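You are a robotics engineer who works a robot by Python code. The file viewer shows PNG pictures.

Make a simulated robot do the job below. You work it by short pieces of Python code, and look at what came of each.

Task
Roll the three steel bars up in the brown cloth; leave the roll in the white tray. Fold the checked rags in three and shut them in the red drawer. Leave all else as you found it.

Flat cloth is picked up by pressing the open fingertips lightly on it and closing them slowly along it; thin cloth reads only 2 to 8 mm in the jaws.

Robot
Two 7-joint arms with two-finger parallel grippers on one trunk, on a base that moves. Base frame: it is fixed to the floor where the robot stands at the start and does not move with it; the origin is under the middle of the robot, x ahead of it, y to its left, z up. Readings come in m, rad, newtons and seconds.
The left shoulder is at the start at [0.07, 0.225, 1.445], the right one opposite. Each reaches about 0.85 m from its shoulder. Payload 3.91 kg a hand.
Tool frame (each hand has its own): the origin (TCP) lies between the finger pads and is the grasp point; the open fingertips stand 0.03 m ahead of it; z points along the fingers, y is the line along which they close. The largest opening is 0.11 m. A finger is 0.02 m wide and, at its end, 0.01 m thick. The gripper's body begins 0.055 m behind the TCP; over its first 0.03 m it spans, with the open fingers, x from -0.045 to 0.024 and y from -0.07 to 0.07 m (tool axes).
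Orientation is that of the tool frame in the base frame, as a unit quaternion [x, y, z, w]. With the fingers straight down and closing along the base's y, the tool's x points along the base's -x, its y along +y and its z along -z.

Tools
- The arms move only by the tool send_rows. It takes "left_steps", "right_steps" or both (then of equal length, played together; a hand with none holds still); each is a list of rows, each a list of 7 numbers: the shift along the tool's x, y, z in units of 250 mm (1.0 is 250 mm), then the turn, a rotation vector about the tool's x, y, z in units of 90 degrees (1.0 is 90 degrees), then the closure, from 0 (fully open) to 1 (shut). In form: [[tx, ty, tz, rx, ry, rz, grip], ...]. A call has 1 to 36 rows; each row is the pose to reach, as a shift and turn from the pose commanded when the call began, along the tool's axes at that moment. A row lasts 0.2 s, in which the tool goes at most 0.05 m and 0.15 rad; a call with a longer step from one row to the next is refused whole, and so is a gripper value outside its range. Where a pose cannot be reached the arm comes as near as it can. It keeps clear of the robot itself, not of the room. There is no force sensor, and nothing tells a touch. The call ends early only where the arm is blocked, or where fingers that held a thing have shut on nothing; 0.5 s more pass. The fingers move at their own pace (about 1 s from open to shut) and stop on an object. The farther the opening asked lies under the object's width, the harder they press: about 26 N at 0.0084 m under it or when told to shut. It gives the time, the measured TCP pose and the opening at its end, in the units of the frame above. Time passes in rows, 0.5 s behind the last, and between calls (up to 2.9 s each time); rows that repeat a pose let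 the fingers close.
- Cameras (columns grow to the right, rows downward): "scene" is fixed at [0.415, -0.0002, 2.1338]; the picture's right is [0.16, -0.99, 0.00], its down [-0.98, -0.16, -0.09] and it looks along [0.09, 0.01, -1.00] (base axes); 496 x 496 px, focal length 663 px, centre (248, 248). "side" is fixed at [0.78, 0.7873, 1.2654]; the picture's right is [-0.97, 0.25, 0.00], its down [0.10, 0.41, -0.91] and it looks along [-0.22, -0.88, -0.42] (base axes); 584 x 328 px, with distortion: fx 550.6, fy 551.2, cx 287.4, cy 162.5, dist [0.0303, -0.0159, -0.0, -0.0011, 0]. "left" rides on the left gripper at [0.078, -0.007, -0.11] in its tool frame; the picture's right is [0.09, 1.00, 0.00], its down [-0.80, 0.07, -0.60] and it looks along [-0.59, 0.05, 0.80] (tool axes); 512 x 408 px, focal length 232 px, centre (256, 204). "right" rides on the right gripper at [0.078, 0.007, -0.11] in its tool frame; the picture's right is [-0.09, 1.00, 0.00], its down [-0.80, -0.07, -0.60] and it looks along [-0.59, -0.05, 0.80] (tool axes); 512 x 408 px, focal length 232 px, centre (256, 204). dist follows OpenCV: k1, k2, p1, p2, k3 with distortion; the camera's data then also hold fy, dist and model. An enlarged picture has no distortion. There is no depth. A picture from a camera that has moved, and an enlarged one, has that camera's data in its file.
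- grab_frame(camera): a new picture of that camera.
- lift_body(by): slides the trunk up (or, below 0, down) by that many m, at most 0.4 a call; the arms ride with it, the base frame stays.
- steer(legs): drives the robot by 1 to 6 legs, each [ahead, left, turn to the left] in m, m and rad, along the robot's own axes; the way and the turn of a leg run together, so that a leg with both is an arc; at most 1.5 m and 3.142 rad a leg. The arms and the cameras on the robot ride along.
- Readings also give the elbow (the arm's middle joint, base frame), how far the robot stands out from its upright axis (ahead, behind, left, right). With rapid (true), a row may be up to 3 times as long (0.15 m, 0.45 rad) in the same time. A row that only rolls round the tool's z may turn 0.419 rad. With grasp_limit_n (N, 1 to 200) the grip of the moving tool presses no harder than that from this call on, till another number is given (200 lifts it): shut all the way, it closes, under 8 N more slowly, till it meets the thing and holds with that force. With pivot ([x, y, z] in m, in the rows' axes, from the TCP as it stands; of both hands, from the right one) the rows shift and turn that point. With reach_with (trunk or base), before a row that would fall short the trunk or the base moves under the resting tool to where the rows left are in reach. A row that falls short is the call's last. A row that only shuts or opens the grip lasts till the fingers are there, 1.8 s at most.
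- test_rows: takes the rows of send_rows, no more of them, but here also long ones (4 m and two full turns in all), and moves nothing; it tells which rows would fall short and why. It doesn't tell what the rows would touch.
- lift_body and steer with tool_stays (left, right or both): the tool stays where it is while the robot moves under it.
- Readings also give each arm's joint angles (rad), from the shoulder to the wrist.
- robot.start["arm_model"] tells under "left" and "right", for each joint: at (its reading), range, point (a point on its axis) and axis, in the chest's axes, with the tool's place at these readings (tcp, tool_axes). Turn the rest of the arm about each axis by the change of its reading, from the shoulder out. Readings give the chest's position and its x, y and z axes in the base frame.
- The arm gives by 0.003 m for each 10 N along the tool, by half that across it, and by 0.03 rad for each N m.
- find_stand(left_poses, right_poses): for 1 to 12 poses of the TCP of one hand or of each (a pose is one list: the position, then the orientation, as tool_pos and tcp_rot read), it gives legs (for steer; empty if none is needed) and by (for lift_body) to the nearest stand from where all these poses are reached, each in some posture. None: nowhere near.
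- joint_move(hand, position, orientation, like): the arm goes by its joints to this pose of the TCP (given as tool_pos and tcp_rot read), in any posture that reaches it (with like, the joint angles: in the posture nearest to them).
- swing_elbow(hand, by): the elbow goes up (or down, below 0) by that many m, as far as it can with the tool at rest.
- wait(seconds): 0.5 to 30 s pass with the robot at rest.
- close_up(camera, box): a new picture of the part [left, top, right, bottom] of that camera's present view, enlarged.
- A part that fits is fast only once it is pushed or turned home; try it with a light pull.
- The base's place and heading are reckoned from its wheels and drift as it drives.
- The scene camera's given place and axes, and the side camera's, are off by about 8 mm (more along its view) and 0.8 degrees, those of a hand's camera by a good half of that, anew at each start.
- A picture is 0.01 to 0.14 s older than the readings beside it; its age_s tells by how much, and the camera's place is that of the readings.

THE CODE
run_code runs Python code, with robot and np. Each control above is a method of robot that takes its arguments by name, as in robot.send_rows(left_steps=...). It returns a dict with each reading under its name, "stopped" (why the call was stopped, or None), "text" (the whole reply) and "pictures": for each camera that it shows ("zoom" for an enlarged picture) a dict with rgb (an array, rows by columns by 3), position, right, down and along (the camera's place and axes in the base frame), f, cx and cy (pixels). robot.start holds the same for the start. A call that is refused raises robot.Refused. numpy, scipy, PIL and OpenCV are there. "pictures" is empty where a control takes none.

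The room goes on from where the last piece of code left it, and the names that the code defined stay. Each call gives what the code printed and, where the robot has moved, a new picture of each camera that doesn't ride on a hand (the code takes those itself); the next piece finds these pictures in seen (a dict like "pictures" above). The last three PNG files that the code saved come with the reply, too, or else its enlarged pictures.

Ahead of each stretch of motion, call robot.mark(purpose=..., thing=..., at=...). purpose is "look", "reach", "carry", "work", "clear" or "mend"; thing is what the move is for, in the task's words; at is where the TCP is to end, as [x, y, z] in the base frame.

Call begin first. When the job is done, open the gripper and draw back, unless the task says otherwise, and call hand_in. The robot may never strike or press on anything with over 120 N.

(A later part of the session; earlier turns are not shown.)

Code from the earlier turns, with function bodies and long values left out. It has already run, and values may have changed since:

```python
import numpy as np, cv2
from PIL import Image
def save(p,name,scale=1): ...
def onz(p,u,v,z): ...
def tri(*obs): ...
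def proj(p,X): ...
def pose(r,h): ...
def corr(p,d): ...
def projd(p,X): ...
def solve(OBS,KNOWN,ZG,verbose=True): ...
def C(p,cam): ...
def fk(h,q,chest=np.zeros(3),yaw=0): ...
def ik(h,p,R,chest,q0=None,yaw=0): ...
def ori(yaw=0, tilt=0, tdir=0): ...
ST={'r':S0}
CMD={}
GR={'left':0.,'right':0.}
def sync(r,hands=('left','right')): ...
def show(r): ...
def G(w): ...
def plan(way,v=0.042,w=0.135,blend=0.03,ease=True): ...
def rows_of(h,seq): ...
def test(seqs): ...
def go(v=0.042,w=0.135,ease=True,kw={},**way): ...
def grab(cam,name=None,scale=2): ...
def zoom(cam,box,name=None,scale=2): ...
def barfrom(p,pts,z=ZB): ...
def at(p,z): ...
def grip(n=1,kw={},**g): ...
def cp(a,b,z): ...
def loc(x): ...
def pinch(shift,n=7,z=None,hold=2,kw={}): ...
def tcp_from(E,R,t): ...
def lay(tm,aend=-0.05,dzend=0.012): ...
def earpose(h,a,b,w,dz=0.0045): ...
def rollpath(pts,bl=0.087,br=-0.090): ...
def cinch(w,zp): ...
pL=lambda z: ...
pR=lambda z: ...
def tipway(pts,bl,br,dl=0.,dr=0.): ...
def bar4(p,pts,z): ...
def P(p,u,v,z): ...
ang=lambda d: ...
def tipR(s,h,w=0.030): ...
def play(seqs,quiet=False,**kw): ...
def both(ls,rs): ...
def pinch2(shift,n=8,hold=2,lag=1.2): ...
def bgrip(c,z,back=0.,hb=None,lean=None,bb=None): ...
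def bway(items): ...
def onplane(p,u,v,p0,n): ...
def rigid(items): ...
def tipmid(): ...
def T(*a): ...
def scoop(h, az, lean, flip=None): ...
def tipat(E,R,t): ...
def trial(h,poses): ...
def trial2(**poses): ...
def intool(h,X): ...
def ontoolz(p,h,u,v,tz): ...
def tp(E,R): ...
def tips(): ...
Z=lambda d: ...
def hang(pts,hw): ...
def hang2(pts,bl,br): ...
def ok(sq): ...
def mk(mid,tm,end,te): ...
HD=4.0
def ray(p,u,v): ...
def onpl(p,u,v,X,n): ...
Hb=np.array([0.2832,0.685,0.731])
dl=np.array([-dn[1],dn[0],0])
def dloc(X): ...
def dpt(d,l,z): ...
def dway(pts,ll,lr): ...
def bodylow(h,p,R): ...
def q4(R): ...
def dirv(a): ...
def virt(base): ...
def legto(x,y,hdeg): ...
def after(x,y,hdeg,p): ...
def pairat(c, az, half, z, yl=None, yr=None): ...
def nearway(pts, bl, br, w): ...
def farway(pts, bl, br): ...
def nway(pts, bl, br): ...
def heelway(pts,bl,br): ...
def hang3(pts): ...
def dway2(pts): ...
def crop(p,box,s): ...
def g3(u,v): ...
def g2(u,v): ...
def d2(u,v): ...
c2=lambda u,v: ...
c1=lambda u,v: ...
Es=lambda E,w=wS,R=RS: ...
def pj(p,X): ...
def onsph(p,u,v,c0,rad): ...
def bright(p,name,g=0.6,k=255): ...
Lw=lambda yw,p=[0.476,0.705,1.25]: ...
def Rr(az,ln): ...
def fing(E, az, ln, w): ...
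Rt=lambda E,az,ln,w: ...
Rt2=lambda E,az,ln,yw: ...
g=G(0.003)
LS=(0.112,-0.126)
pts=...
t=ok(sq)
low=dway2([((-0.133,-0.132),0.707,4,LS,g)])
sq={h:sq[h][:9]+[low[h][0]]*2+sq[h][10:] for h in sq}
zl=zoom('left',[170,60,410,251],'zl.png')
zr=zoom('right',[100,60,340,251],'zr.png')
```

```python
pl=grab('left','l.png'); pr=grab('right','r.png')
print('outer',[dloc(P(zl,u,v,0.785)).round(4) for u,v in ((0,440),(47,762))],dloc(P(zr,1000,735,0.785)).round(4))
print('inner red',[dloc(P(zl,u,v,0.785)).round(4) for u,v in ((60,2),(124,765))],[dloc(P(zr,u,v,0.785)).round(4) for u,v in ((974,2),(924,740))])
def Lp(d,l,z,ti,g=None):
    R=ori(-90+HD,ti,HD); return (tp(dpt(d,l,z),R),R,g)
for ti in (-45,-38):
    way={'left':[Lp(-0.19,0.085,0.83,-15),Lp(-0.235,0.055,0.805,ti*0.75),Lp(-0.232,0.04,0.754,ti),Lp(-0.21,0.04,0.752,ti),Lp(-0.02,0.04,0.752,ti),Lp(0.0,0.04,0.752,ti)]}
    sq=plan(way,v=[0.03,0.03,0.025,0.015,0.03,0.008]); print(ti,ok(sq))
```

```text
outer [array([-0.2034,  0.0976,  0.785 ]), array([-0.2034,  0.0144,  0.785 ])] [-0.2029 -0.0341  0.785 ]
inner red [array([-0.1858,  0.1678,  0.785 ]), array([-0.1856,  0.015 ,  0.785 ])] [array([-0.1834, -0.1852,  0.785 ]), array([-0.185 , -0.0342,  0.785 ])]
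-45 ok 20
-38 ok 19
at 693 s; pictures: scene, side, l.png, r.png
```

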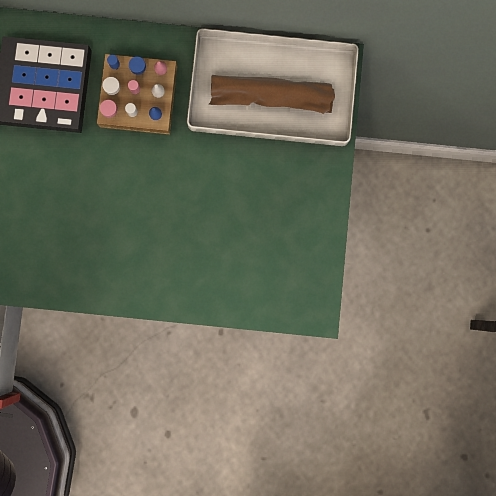

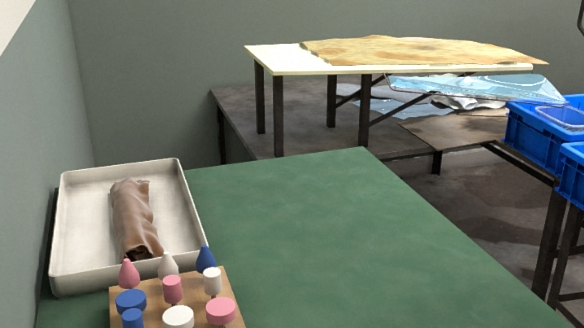

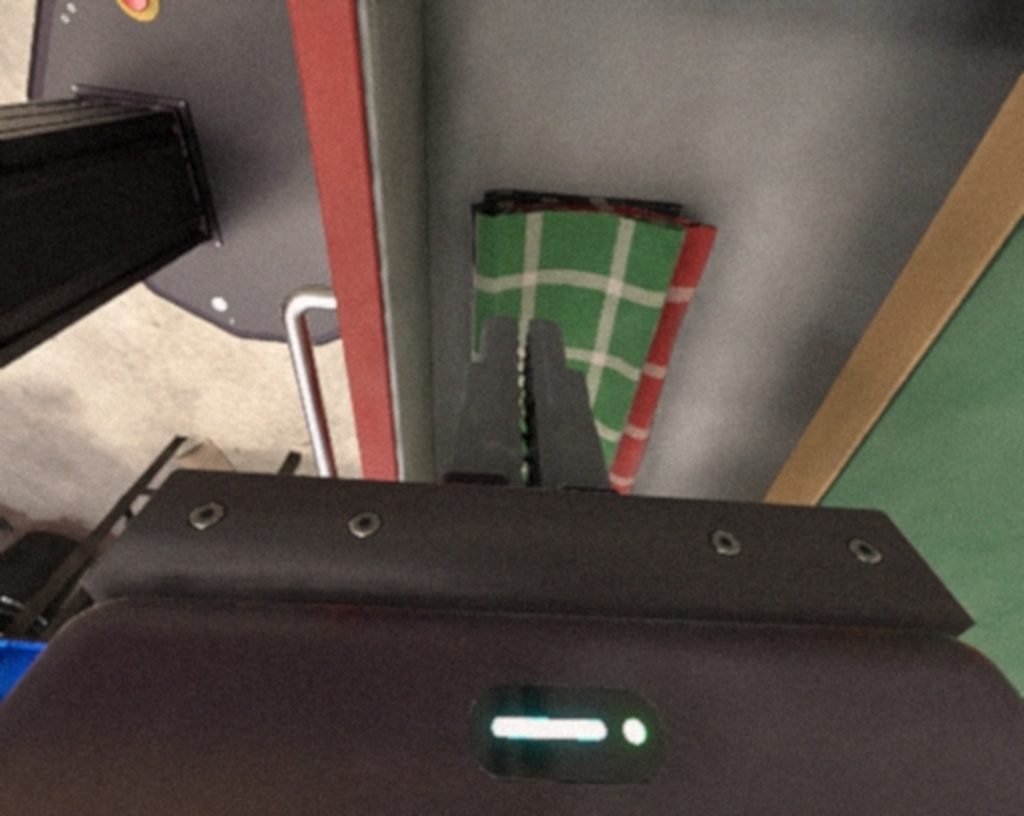

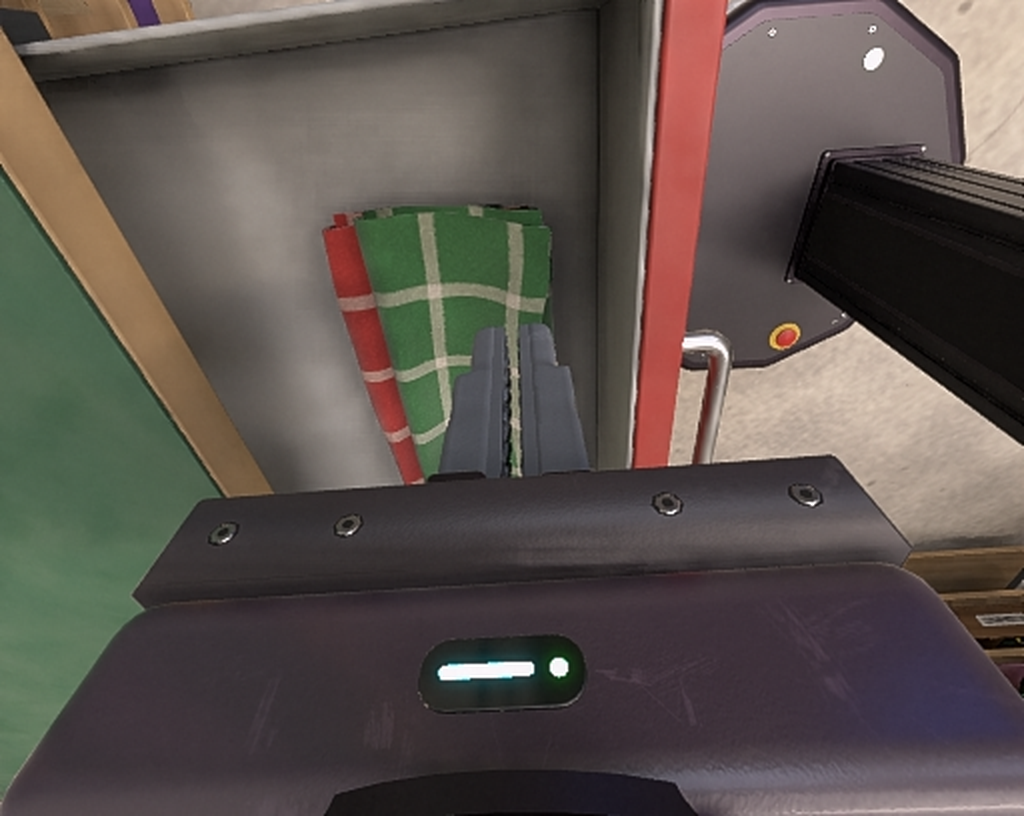

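```python
ti=-45
way={'left':[Lp(-0.19,0.085,0.828,-15),Lp(-0.232,0.055,0.805,-34),Lp(-0.226,0.04,0.762,ti),Lp(-0.214,0.04,0.755,ti)]}
sq=plan(way,v=[0.03,0.028,0.02,0.01]); t=ok(sq); print(t)
print([dloc(p+R.apply([0,0.01,0.03])).round(3)[[0,2]].tolist() for p,R,_ in sq['left']])
if t.startswith('ok'):
    robot.mark(purpose='reach',thing='red drawer',at=sq['left'][-1][0].round(3).tolist())
    r=play(sq)
    sq=plan({'left':[Lp(-0.204,0.04,0.754,ti),Lp(-0.18,0.04,0.753,ti),Lp(-0.045,0.04,0.752,ti),Lp(-0.008,0.04,0.752,ti)]},v=[0.008,0.016,0.024,0.012])
    t=ok(sq); print(t)
    if t.startswith('ok'):
        robot.mark(purpose='work',thing='red drawer',at=sq['left'][-1][0].round(3).tolist())
        r=play(sq)
    pl=grab('left','l.png'); pr=grab('right','r.png')
```

```text
ok 11
[[-0.132, 0.817], [-0.149, 0.822], [-0.171, 0.826], [-0.19, 0.825], [-0.207, 0.818], [-0.219, 0.808], [-0.222, 0.794], [-0.22, 0.779], [-0.215, 0.768], [-0.209, 0.764], [-0.207, 0.762]]
stopped: None t 695.9 base [-0.1806, 0.673, 0.035] chest [-0.175, 0.6673, 1.3772]
left [0.0738 0.7108 0.7766] err [-0.0006  0.0003  0.0004] rot [0.1 0.1 0.2] w 0.002 q [ 0.84  0.01 -2.49  1.5  -0.42 -1.46  1.37]
right [0.1887 0.5527 0.8457] err [-0.0002  0.0006  0.0007] rot [ 0.2  0.  -0.1] w 0.0032 q [ 1.11  0.58 -1.91  1.66 -0.99 -0.43  0.98]
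ok 14
stopped: None t 699.1 base [-0.1806, 0.673, 0.035] chest [-0.179, 0.6678, 1.3781]
left [0.2709 0.7256 0.7773] err [-0.009   0.0007  0.0041] rot [0.6 0.3 0.4] w 0.0012 q [ 1.02  0.09 -2.37  1.24 -0.23 -1.01  1.02]
right [0.1878 0.553  0.8466] err [-0.0011  0.0009  0.0016] rot [ 0.2 -0.1 -0.1] w 0.0032 q [ 1.11  0.57 -1.91  1.65 -0.99 -0.43  0.98]
at 699 s; pictures: scene, side, l.png, r.png
```

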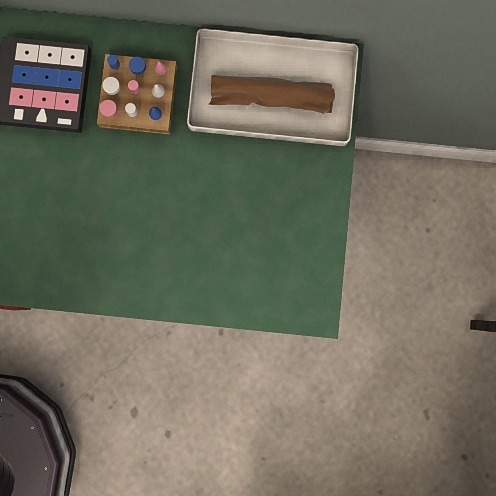

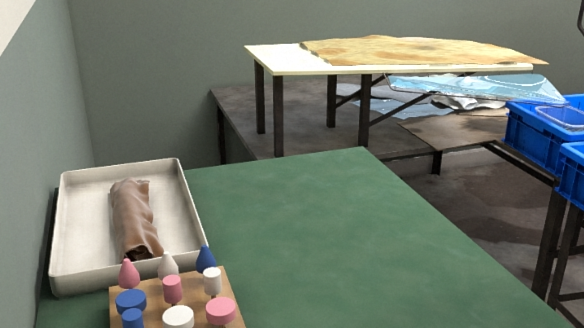

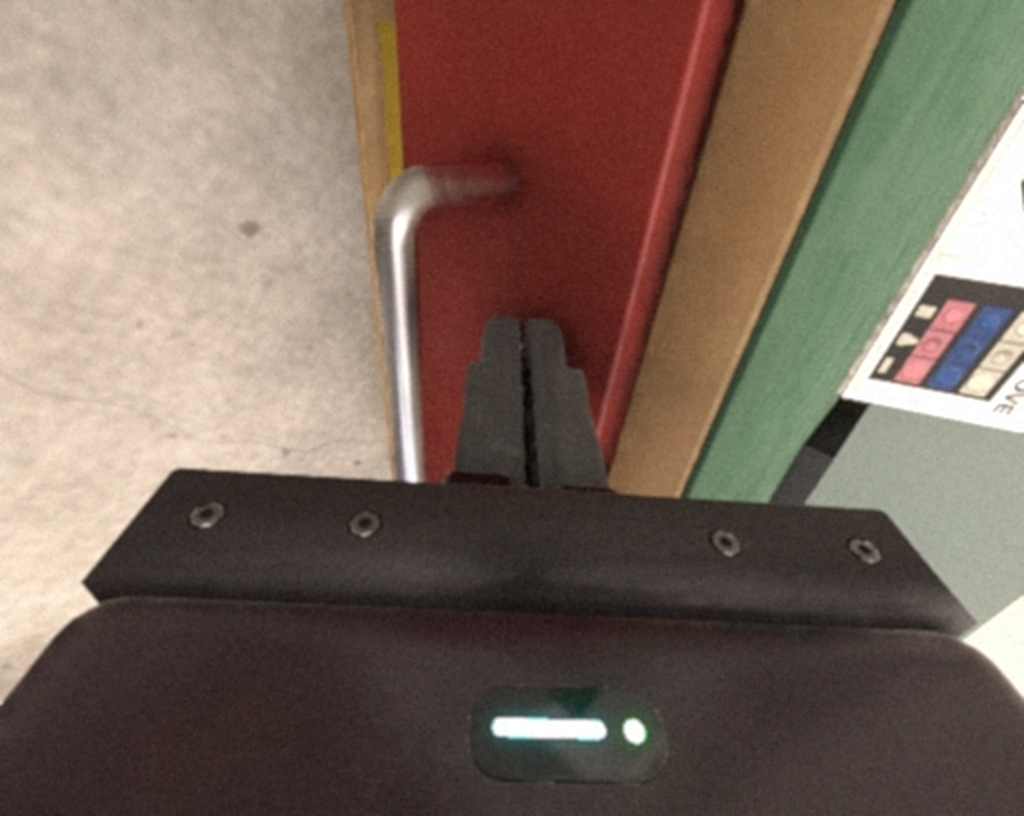

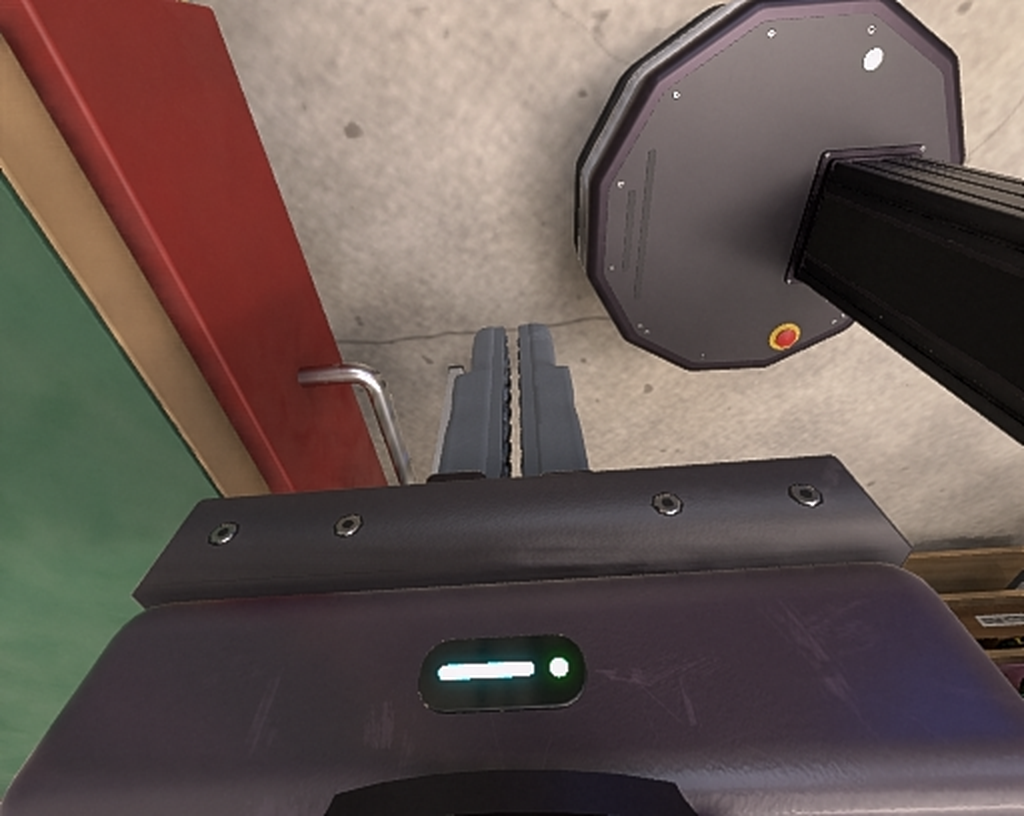

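```python
s0=robot.start['pictures']['scene']; s1=grab('scene')
im=np.vstack([np.array(crop(q,(0,290,90,335),10)) for q in (s0,s1)]); Image.fromarray(im).save('m.png')
p,R=pose(ST['r'],'left'); print('contact',dloc(p+R.apply([0,0.0106,0.03])).round(4),'step',dloc(p+R.apply([0,0.018,0.015])).round(4))
print(dloc(Hb).round(4))
zr=zoom('right',[0,0,220,250],'zr.png'); zl=zoom('left',[230,130,370,250],'zl.png')
```

```text
contact [-0.0095  0.0417  0.7634] step [-0.0148  0.0415  0.7793]
[-0.0287 -0.      0.731 ]
at 699 s; pictures: m.png, zr.png, zl.png
```

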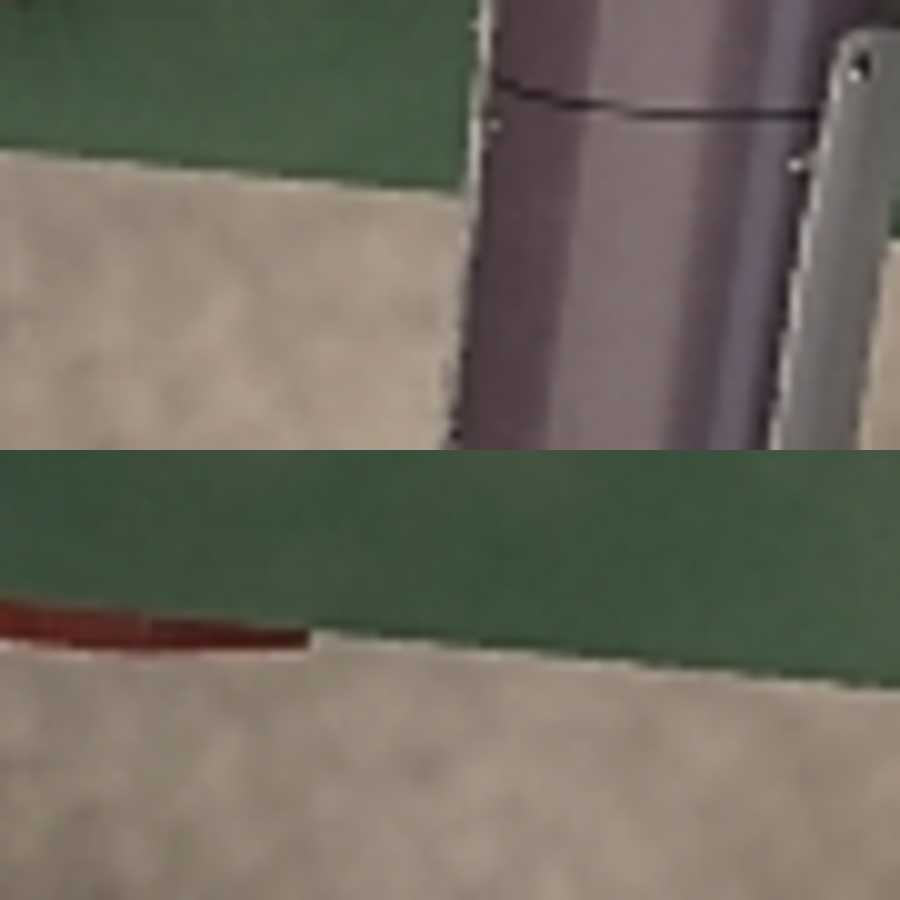

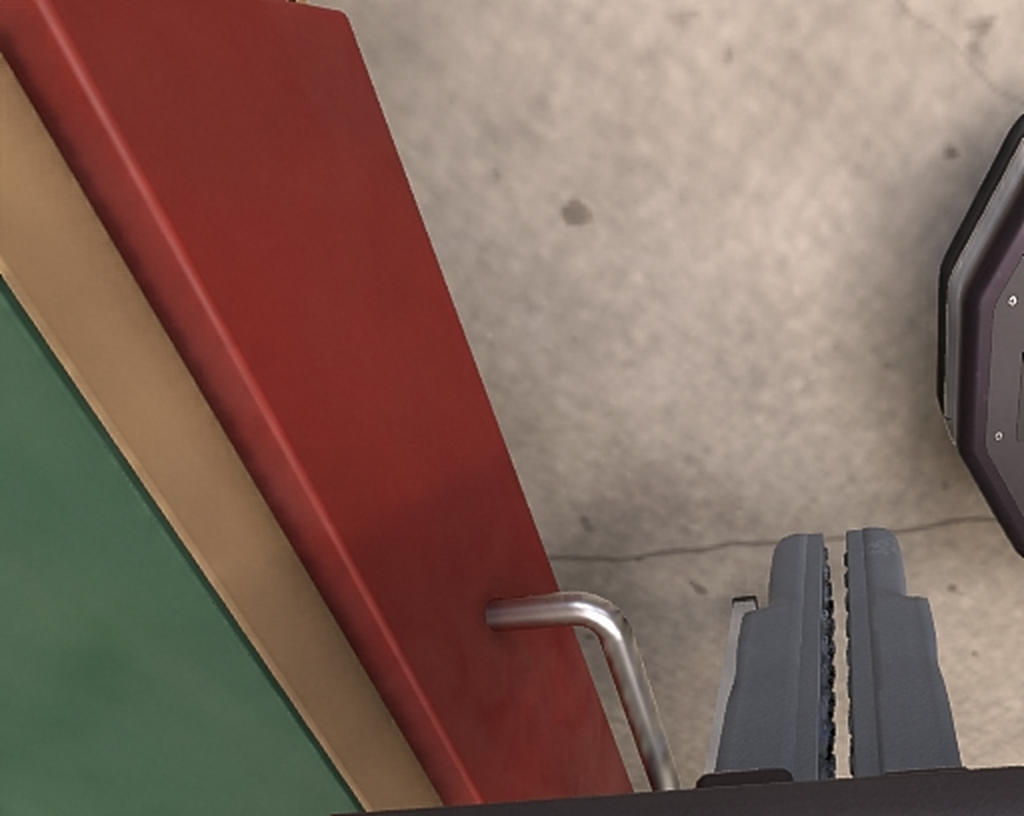

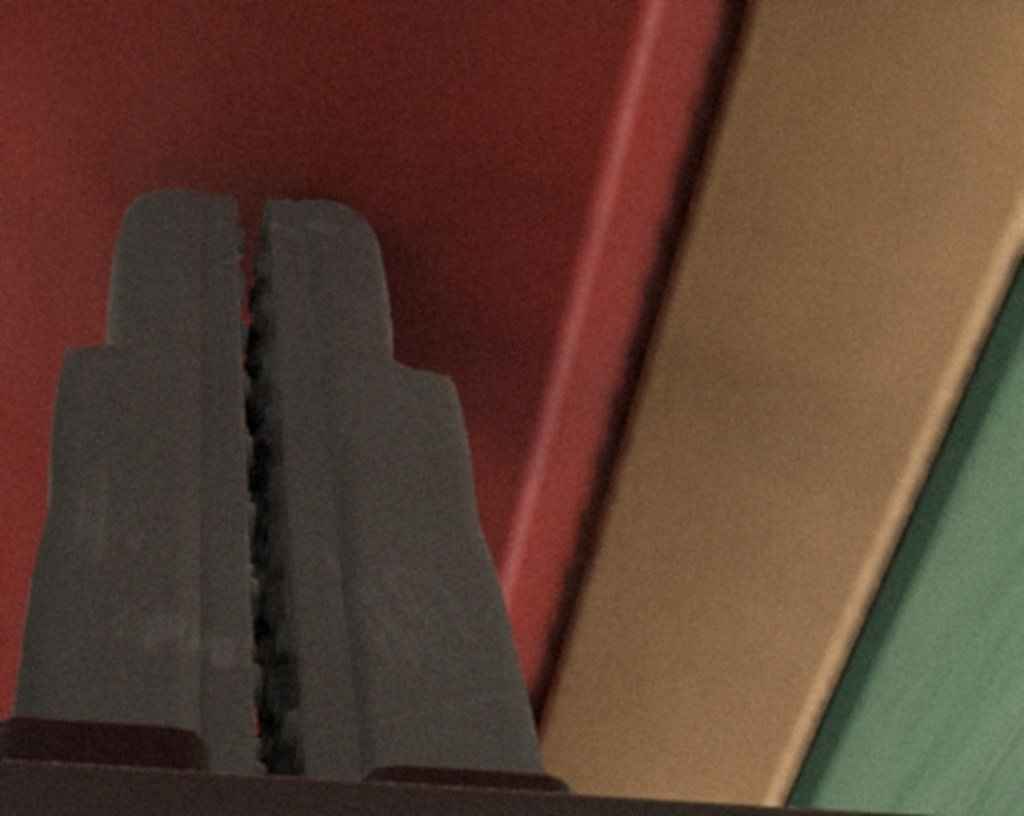

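```python
def contact():
    p,R=pose(ST['r'],'left'); return dloc(p+R.apply([0,0.0106,0.03])).round(4)
robot.mark(purpose='work',thing='red drawer',at=Lp(0.004,0.04,0.752,ti)[0].round(3).tolist())
r=play({'left':[Lp(-0.006,0.04,0.752,ti,GR['left']),Lp(-0.004,0.04,0.752,ti,GR['left'])]})
print(contact())
s1=grab('scene'); im=np.vstack([np.array(crop(q,(0,290,90,335),10)) for q in (s0,s1)]); Image.fromarray(im).save('m.png')
```

```text
stopped: None t 699.9 base [-0.1807, 0.673, 0.035] chest [-0.1793, 0.6679, 1.378]
left [0.2739 0.7258 0.7773] err [-0.01    0.0007  0.0041] rot [0.6 0.3 0.4] w 0.0014 q [ 1.    0.12 -2.34  1.23 -0.19 -1.01  0.95]
right [0.1875 0.5531 0.8465] err [-0.0014  0.001   0.0015] rot [ 0.2  0.  -0.1] w 0.0032 q [ 1.11  0.57 -1.91  1.65 -0.99 -0.43  0.98]
[-0.0065  0.0417  0.7634]
at 700 s; pictures: scene, side, m.png
```

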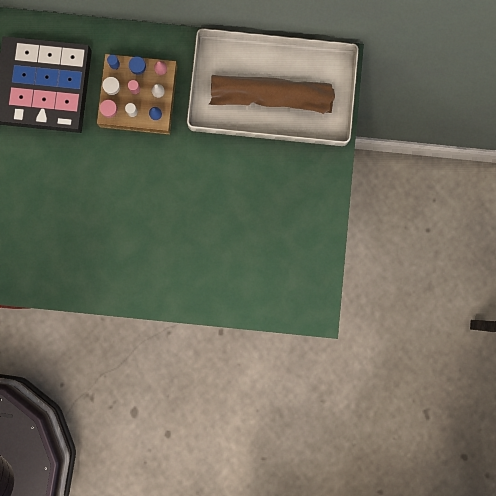

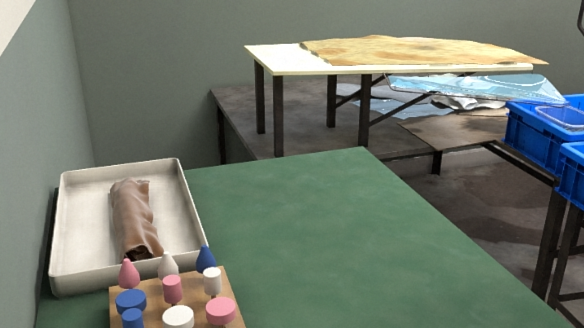

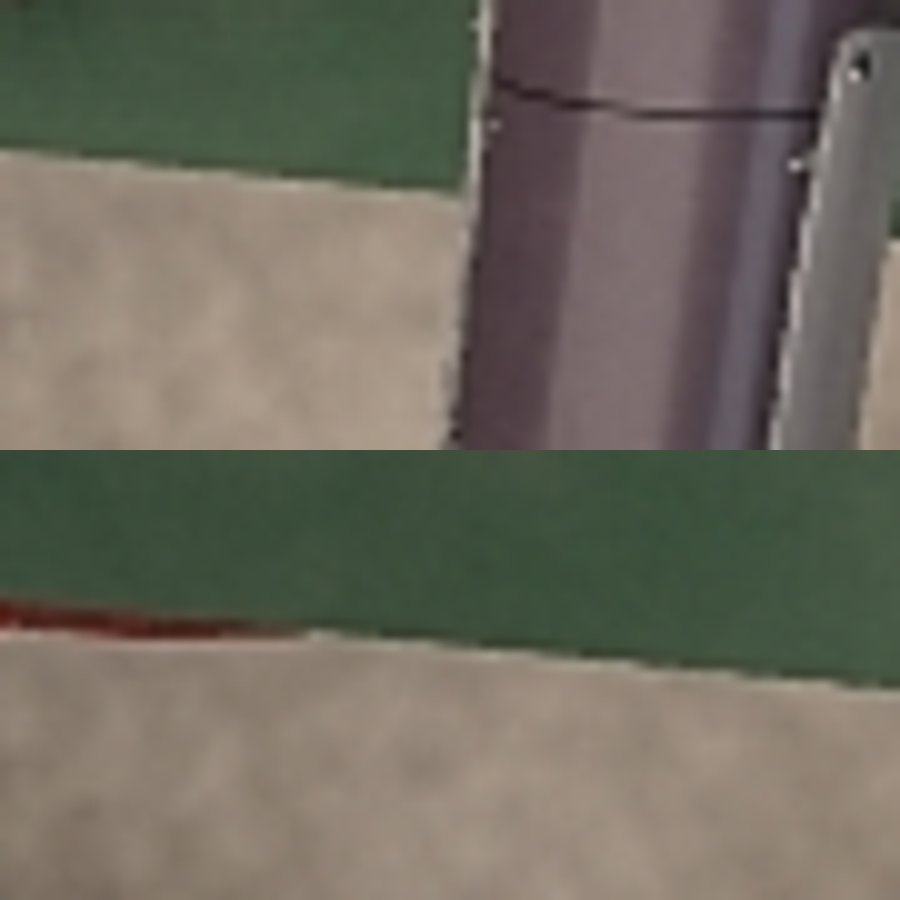

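```python
dc=-0.004; g=GR['left']
r=play({'left':[Lp(dc+x,0.04,0.752,ti,g) for x in (0.003,0.006,0.009,0.011)]}); dc+=0.011
c=contact(); print(dc,c,'short',round(dc+0.0075-c[0],4))
while dc+0.0075-c[0]<0.0125 and dc<0.022:
    r=play({'left':[Lp(dc+x,0.04,0.752,ti,g) for x in (0.0025,0.005)]}); dc+=0.005
    c=contact(); print(dc,c,'short',round(dc+0.0075-c[0],4))
s1=grab('scene'); im=np.vstack([np.array(crop(q,(0,290,90,335),10)) for q in (s0,s1)]); Image.fromarray(im).save('m.png')
zr=zoom('right',[0,0,220,250],'zr.png'); zl=zoom('left',[230,130,370,250],'zl.png')
```

```text
stopped: None t 701.0 base [-0.1807, 0.673, 0.035] chest [-0.1798, 0.6681, 1.3782]
left [0.2843 0.7266 0.7773] err [-0.0105  0.0007  0.0041] rot [0.6 0.3 0.4] w 0.0012 q [ 0.98  0.14 -2.29  1.2  -0.15 -0.99  0.86]
right [0.1873 0.5531 0.8467] err [-0.0016  0.001   0.0017] rot [ 0.2 -0.1 -0.1] w 0.0032 q [ 1.11  0.57 -1.91  1.64 -0.99 -0.43  0.98]
0.006999999999999999 [0.004  0.0417 0.7634] short 0.0105
stopped: None t 701.5 base [-0.1808, 0.673, 0.035] chest [-0.1819, 0.6682, 1.3782]
left [0.2846 0.7266 0.7776] err [-0.0152  0.0003  0.0044] rot [0.5 0.5 0.4] w 0.0007 q [ 0.97  0.14 -2.29  1.2  -0.15 -0.98  0.86]
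right [0.1864 0.5532 0.8469] err [-0.0025  0.0011  0.0019] rot [ 0.2 -0.1 -0.1] w 0.0032 q [ 1.11  0.57 -1.91  1.64 -0.99 -0.42  0.98]
0.012 [0.0042 0.0417 0.7636] short 0.0153
at 702 s; pictures: scene, side, m.png, zr.png, zl.png
```

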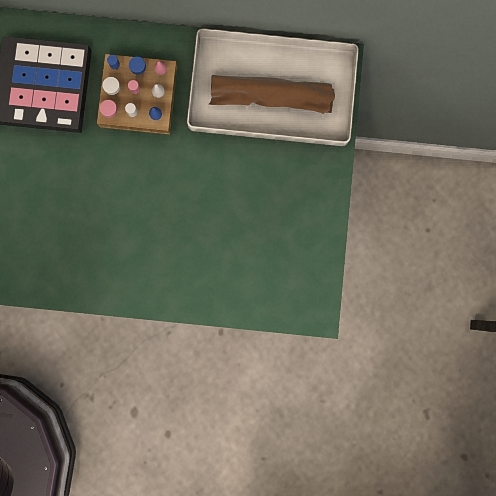

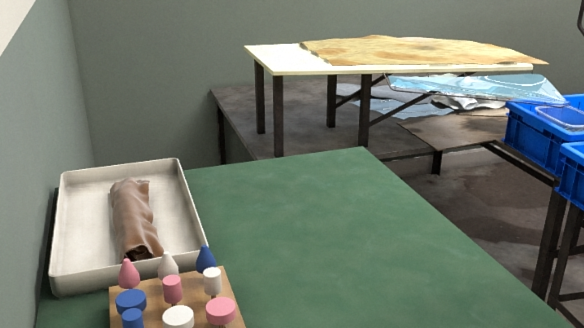

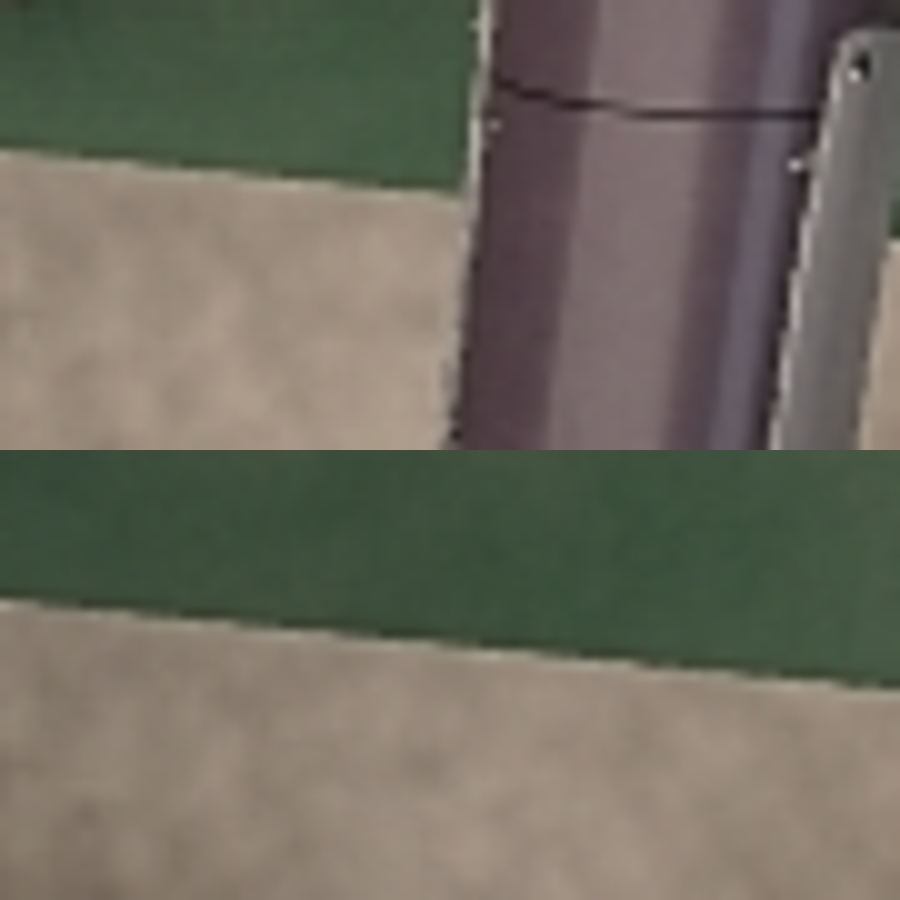

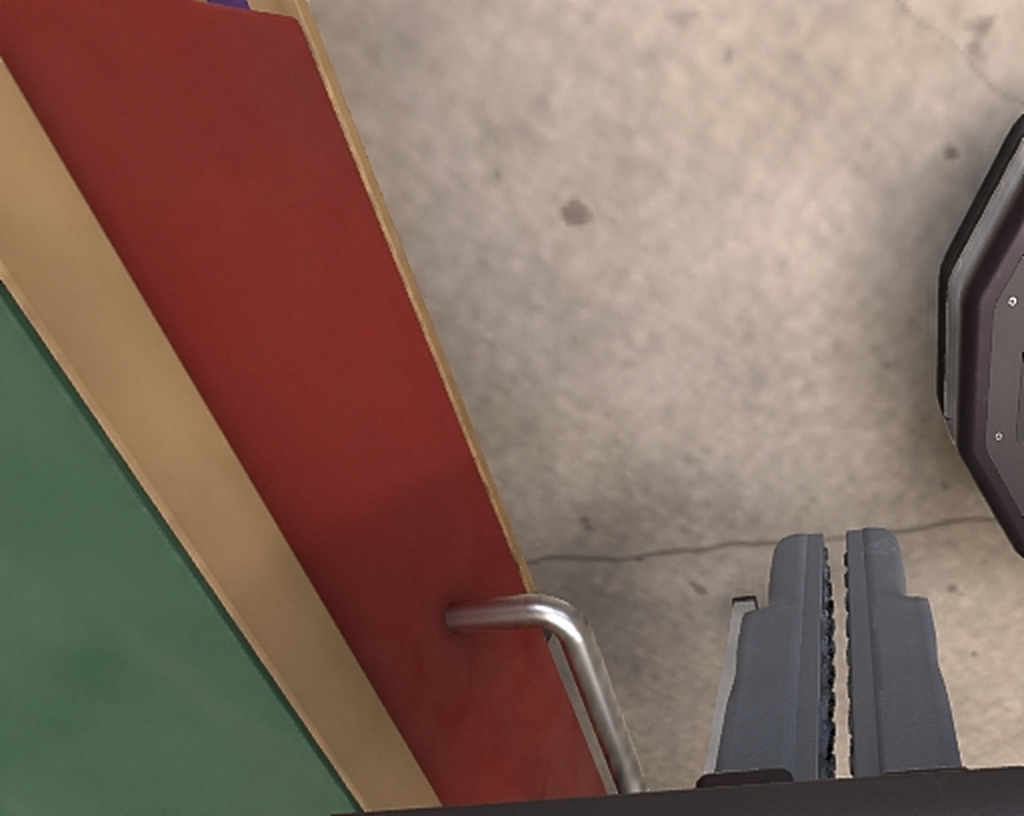

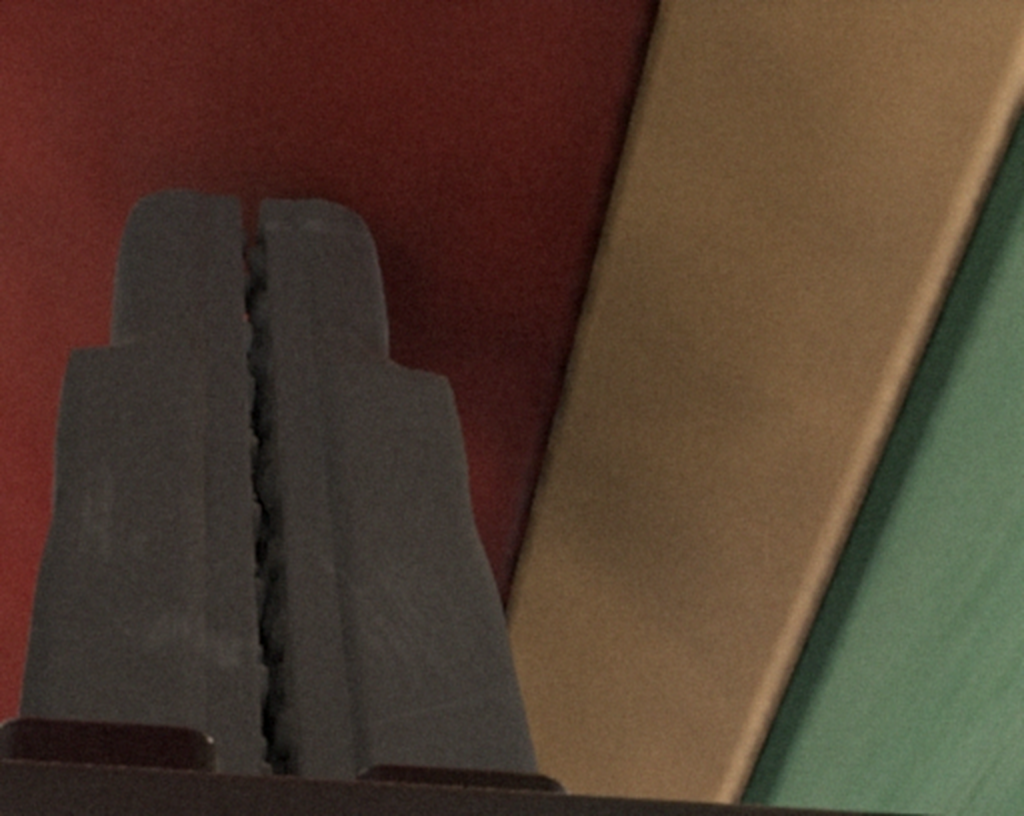

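```python
Rr0=ori(90+HD,-10,HD)
way={'left':[Lp(-0.025,0.04,0.760,-45,g),Lp(-0.075,0.07,0.82,-35,G(0.04)),Lp(-0.12,0.13,0.90,-12,G(0.08))],
     'right':[(CMD['right'][0]+np.array([0,0,0.004]),None,None),(tp(dpt(-0.128,-0.14,0.85),Rr0),Rr0,G(0.04)),(tp(dpt(-0.12,-0.16,0.90),Rr0),Rr0,G(0.08))]}
sq=plan(way,v=[0.018,0.03,0.035]); t=ok(sq); print(t)
if t.startswith('ok'):
    robot.mark(purpose='clear',thing='red drawer',at=sq['left'][-1][0].round(3).tolist())
    r=play(sq)
    pl=grab('left','l.png'); pr=grab('right','r.png'); s=zoom('scene',[180,15,370,160],'s.png')
```

```text
ok 10
stopped: None t 704.6 base [-0.1806, 0.673, 0.035] chest [-0.1746, 0.6679, 1.3776]
left [0.176  0.8091 0.929 ] err [-0.0008  0.0012 -0.0003] rot [ 0.2 -0.1  0. ] w 0.0801 q [ 1.04  0.74 -1.67  1.99 -1.2  -0.74  1.18]
right [0.1975 0.5194 0.9299] err [-0.0006  0.0007  0.0004] rot [ 0.1 -0.1  0. ] w 0.0802 q [ 1.27  0.81 -1.91  2.   -1.03 -0.58  1.05]
at 705 s; pictures: scene, side, l.png, r.png, s.png
```

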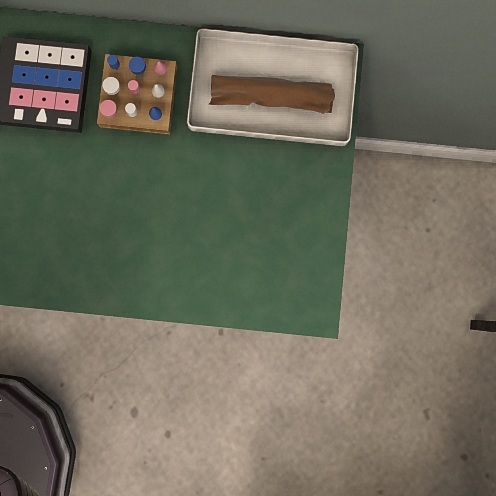

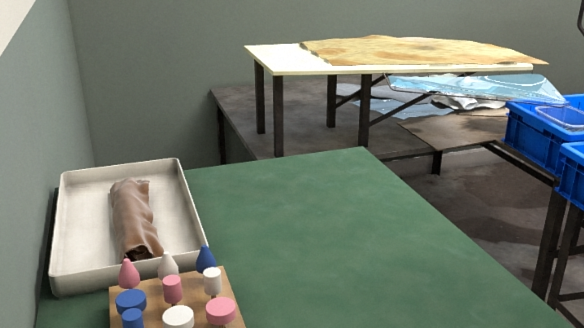

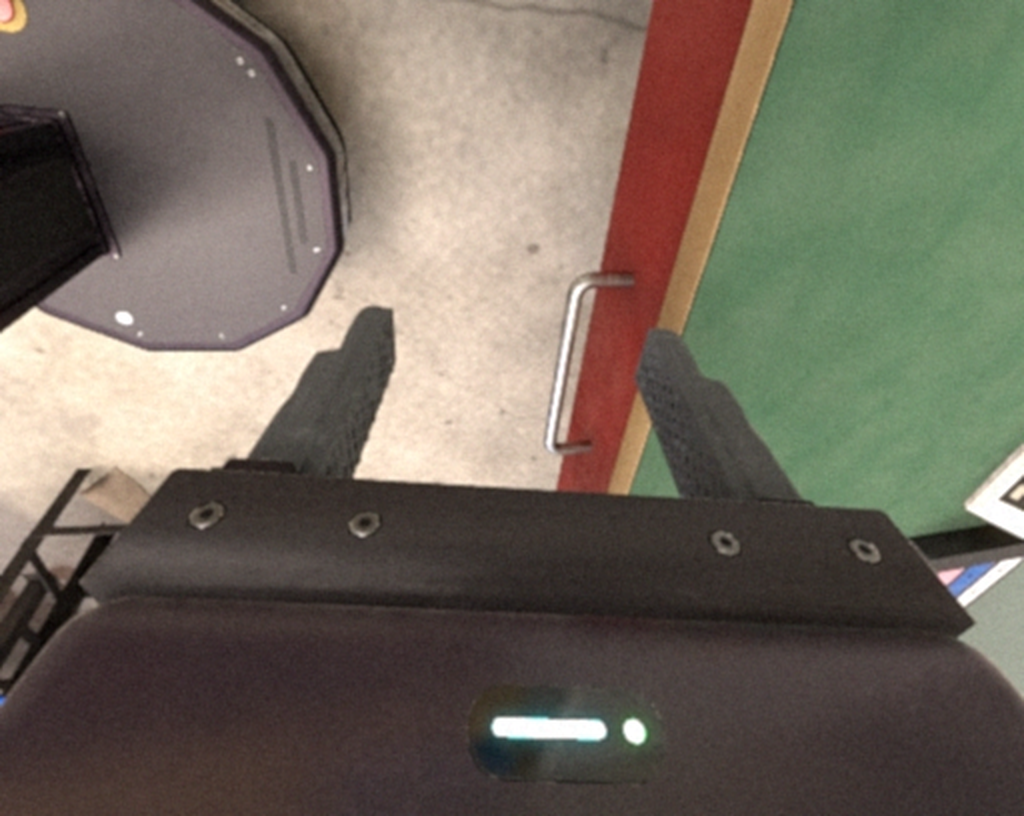

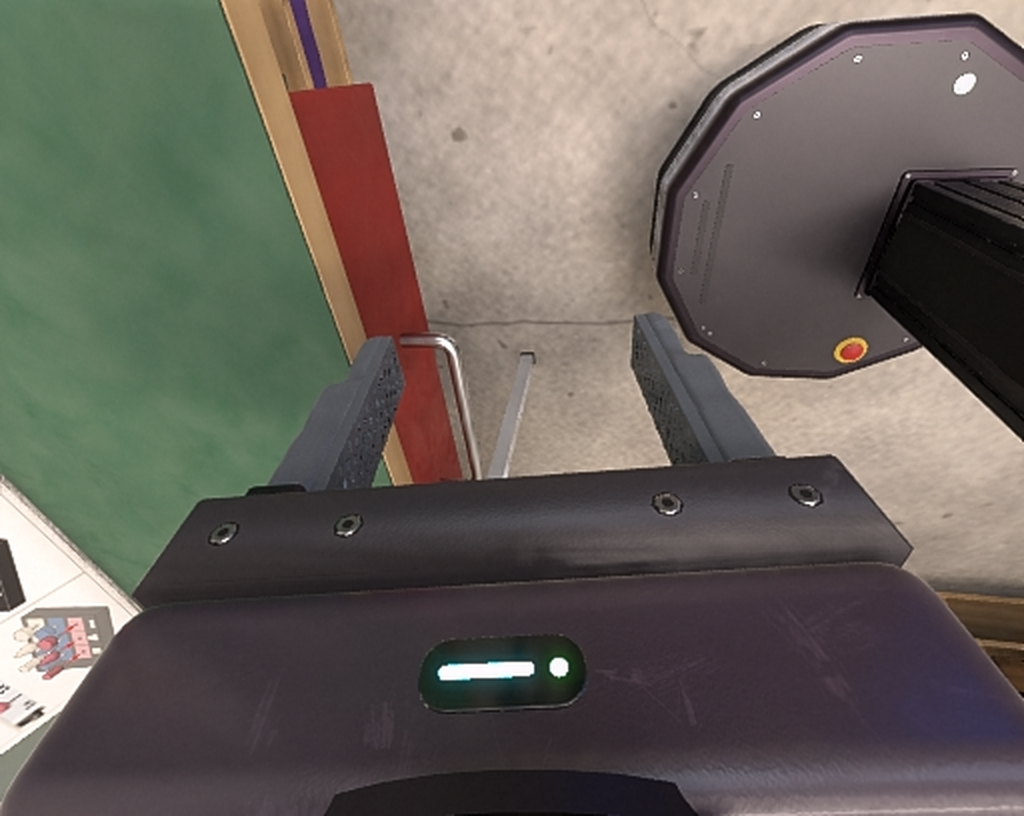

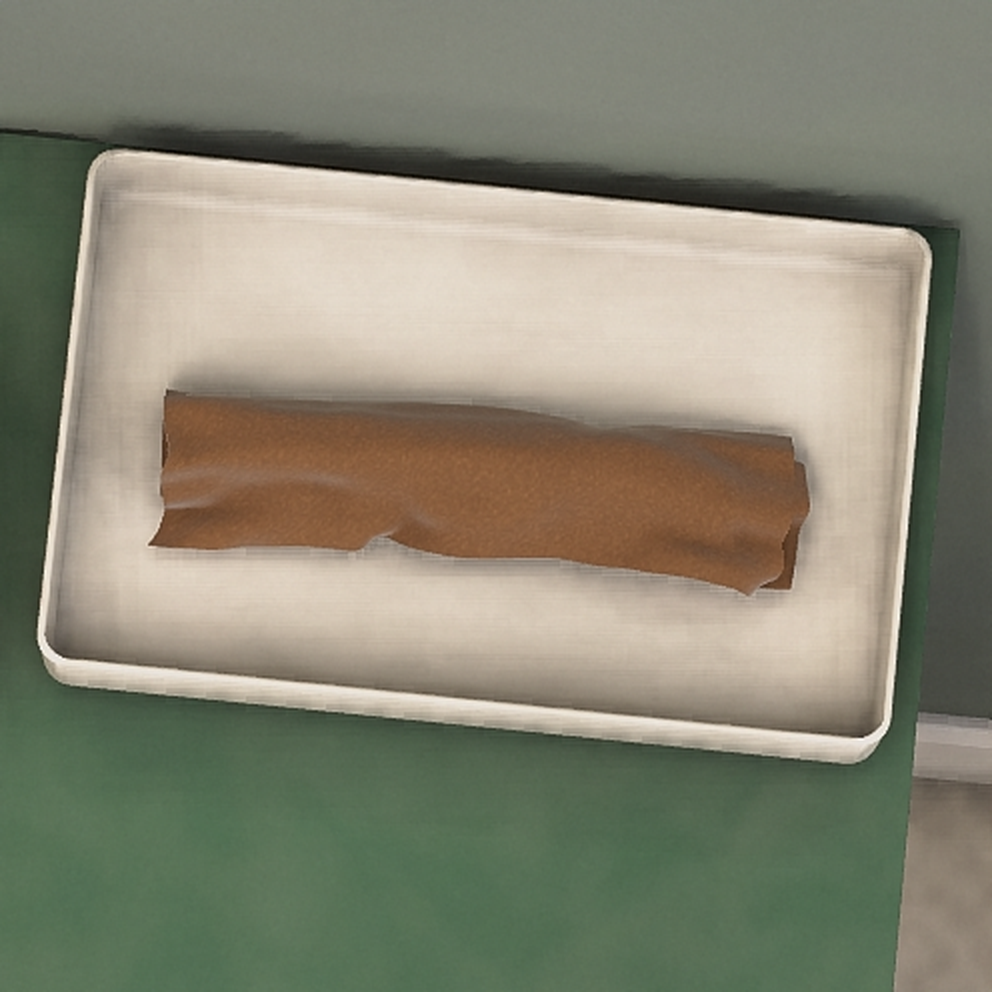

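```python
s1=grab('scene'); d1=grab('side'); d0=robot.start['pictures']['side']
Image.fromarray(np.hstack([s0['rgb'],s1['rgb']])).resize((1488,744),Image.BICUBIC).save('m.png')
zs=zoom('side',[70,160,210,290],'zs.png')
X,res=T((pl,551,440),(pr,451,347)); print('handle bend',dloc(X).round(4),res,'shut was',dloc(Hb).round(4))
```

```text
handle bend [-0.033  -0.0637  0.7297] [0.0012, 0.0012] shut was [-0.0287 -0.      0.731 ]
at 705 s; pictures: m.png, zs.png
```

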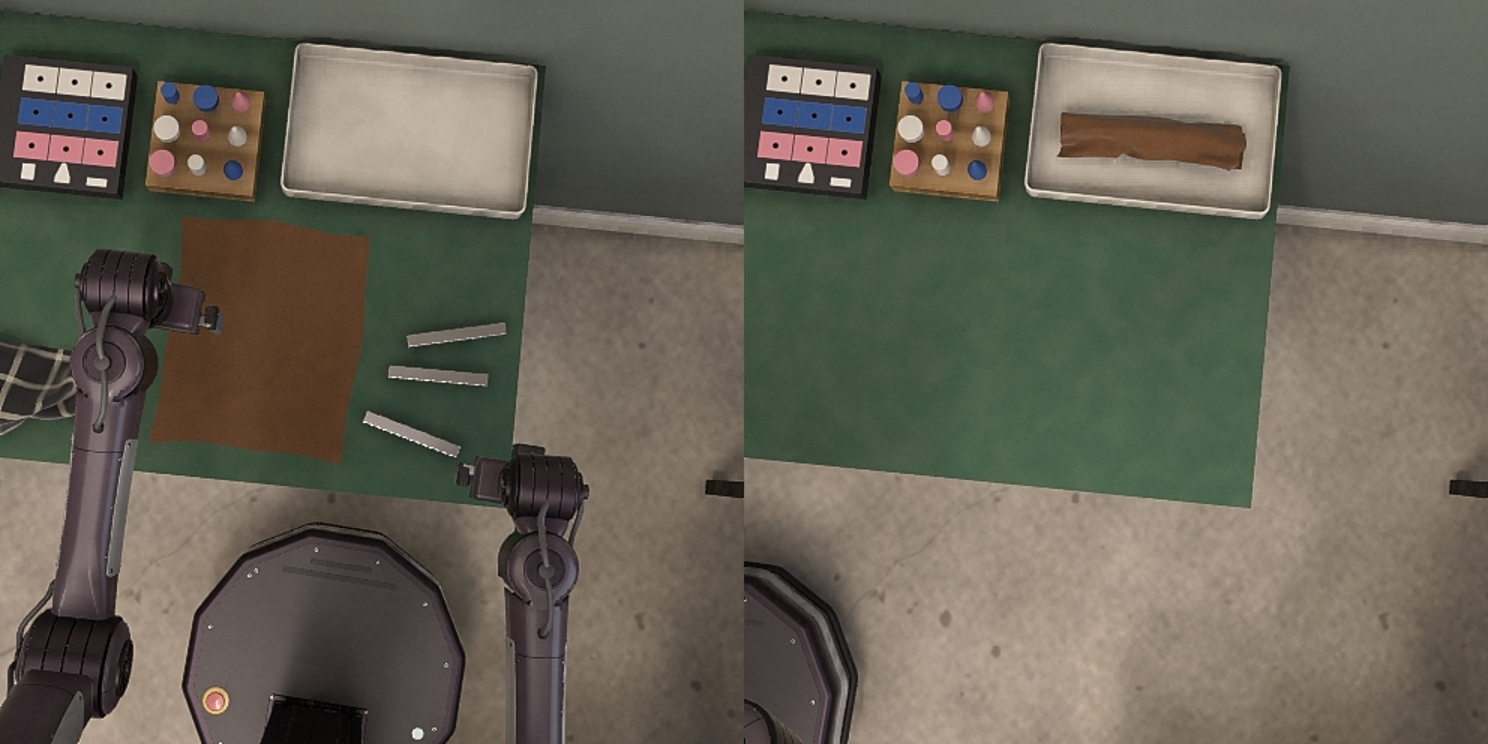

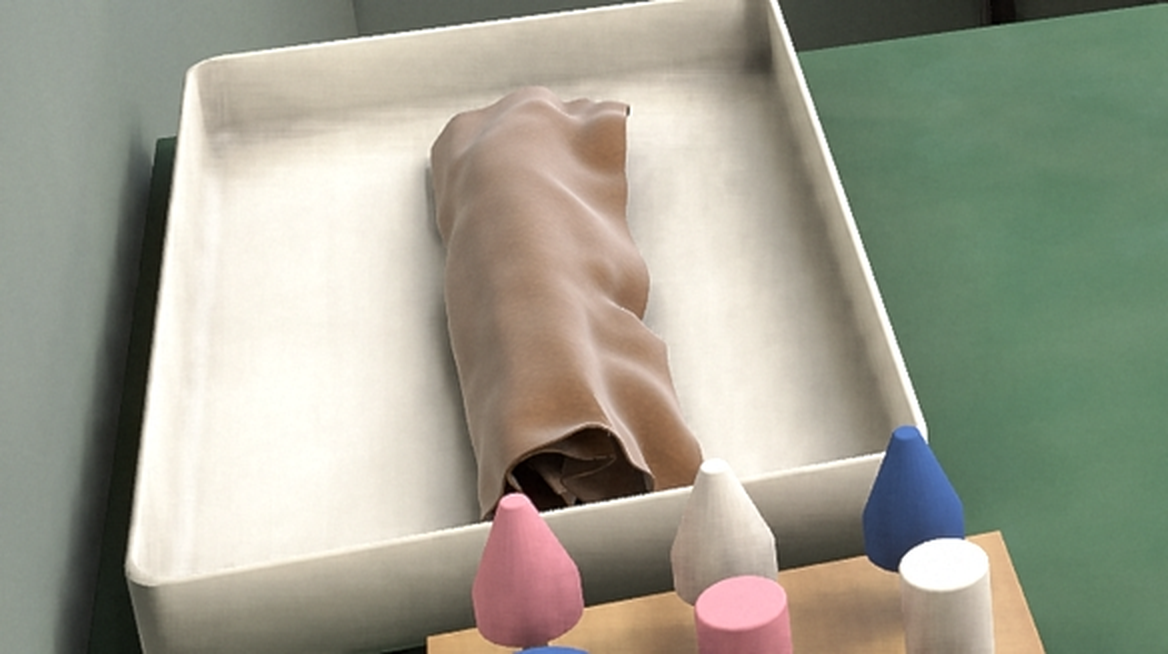

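Request:
hand_in()

```text
Handed in.
```

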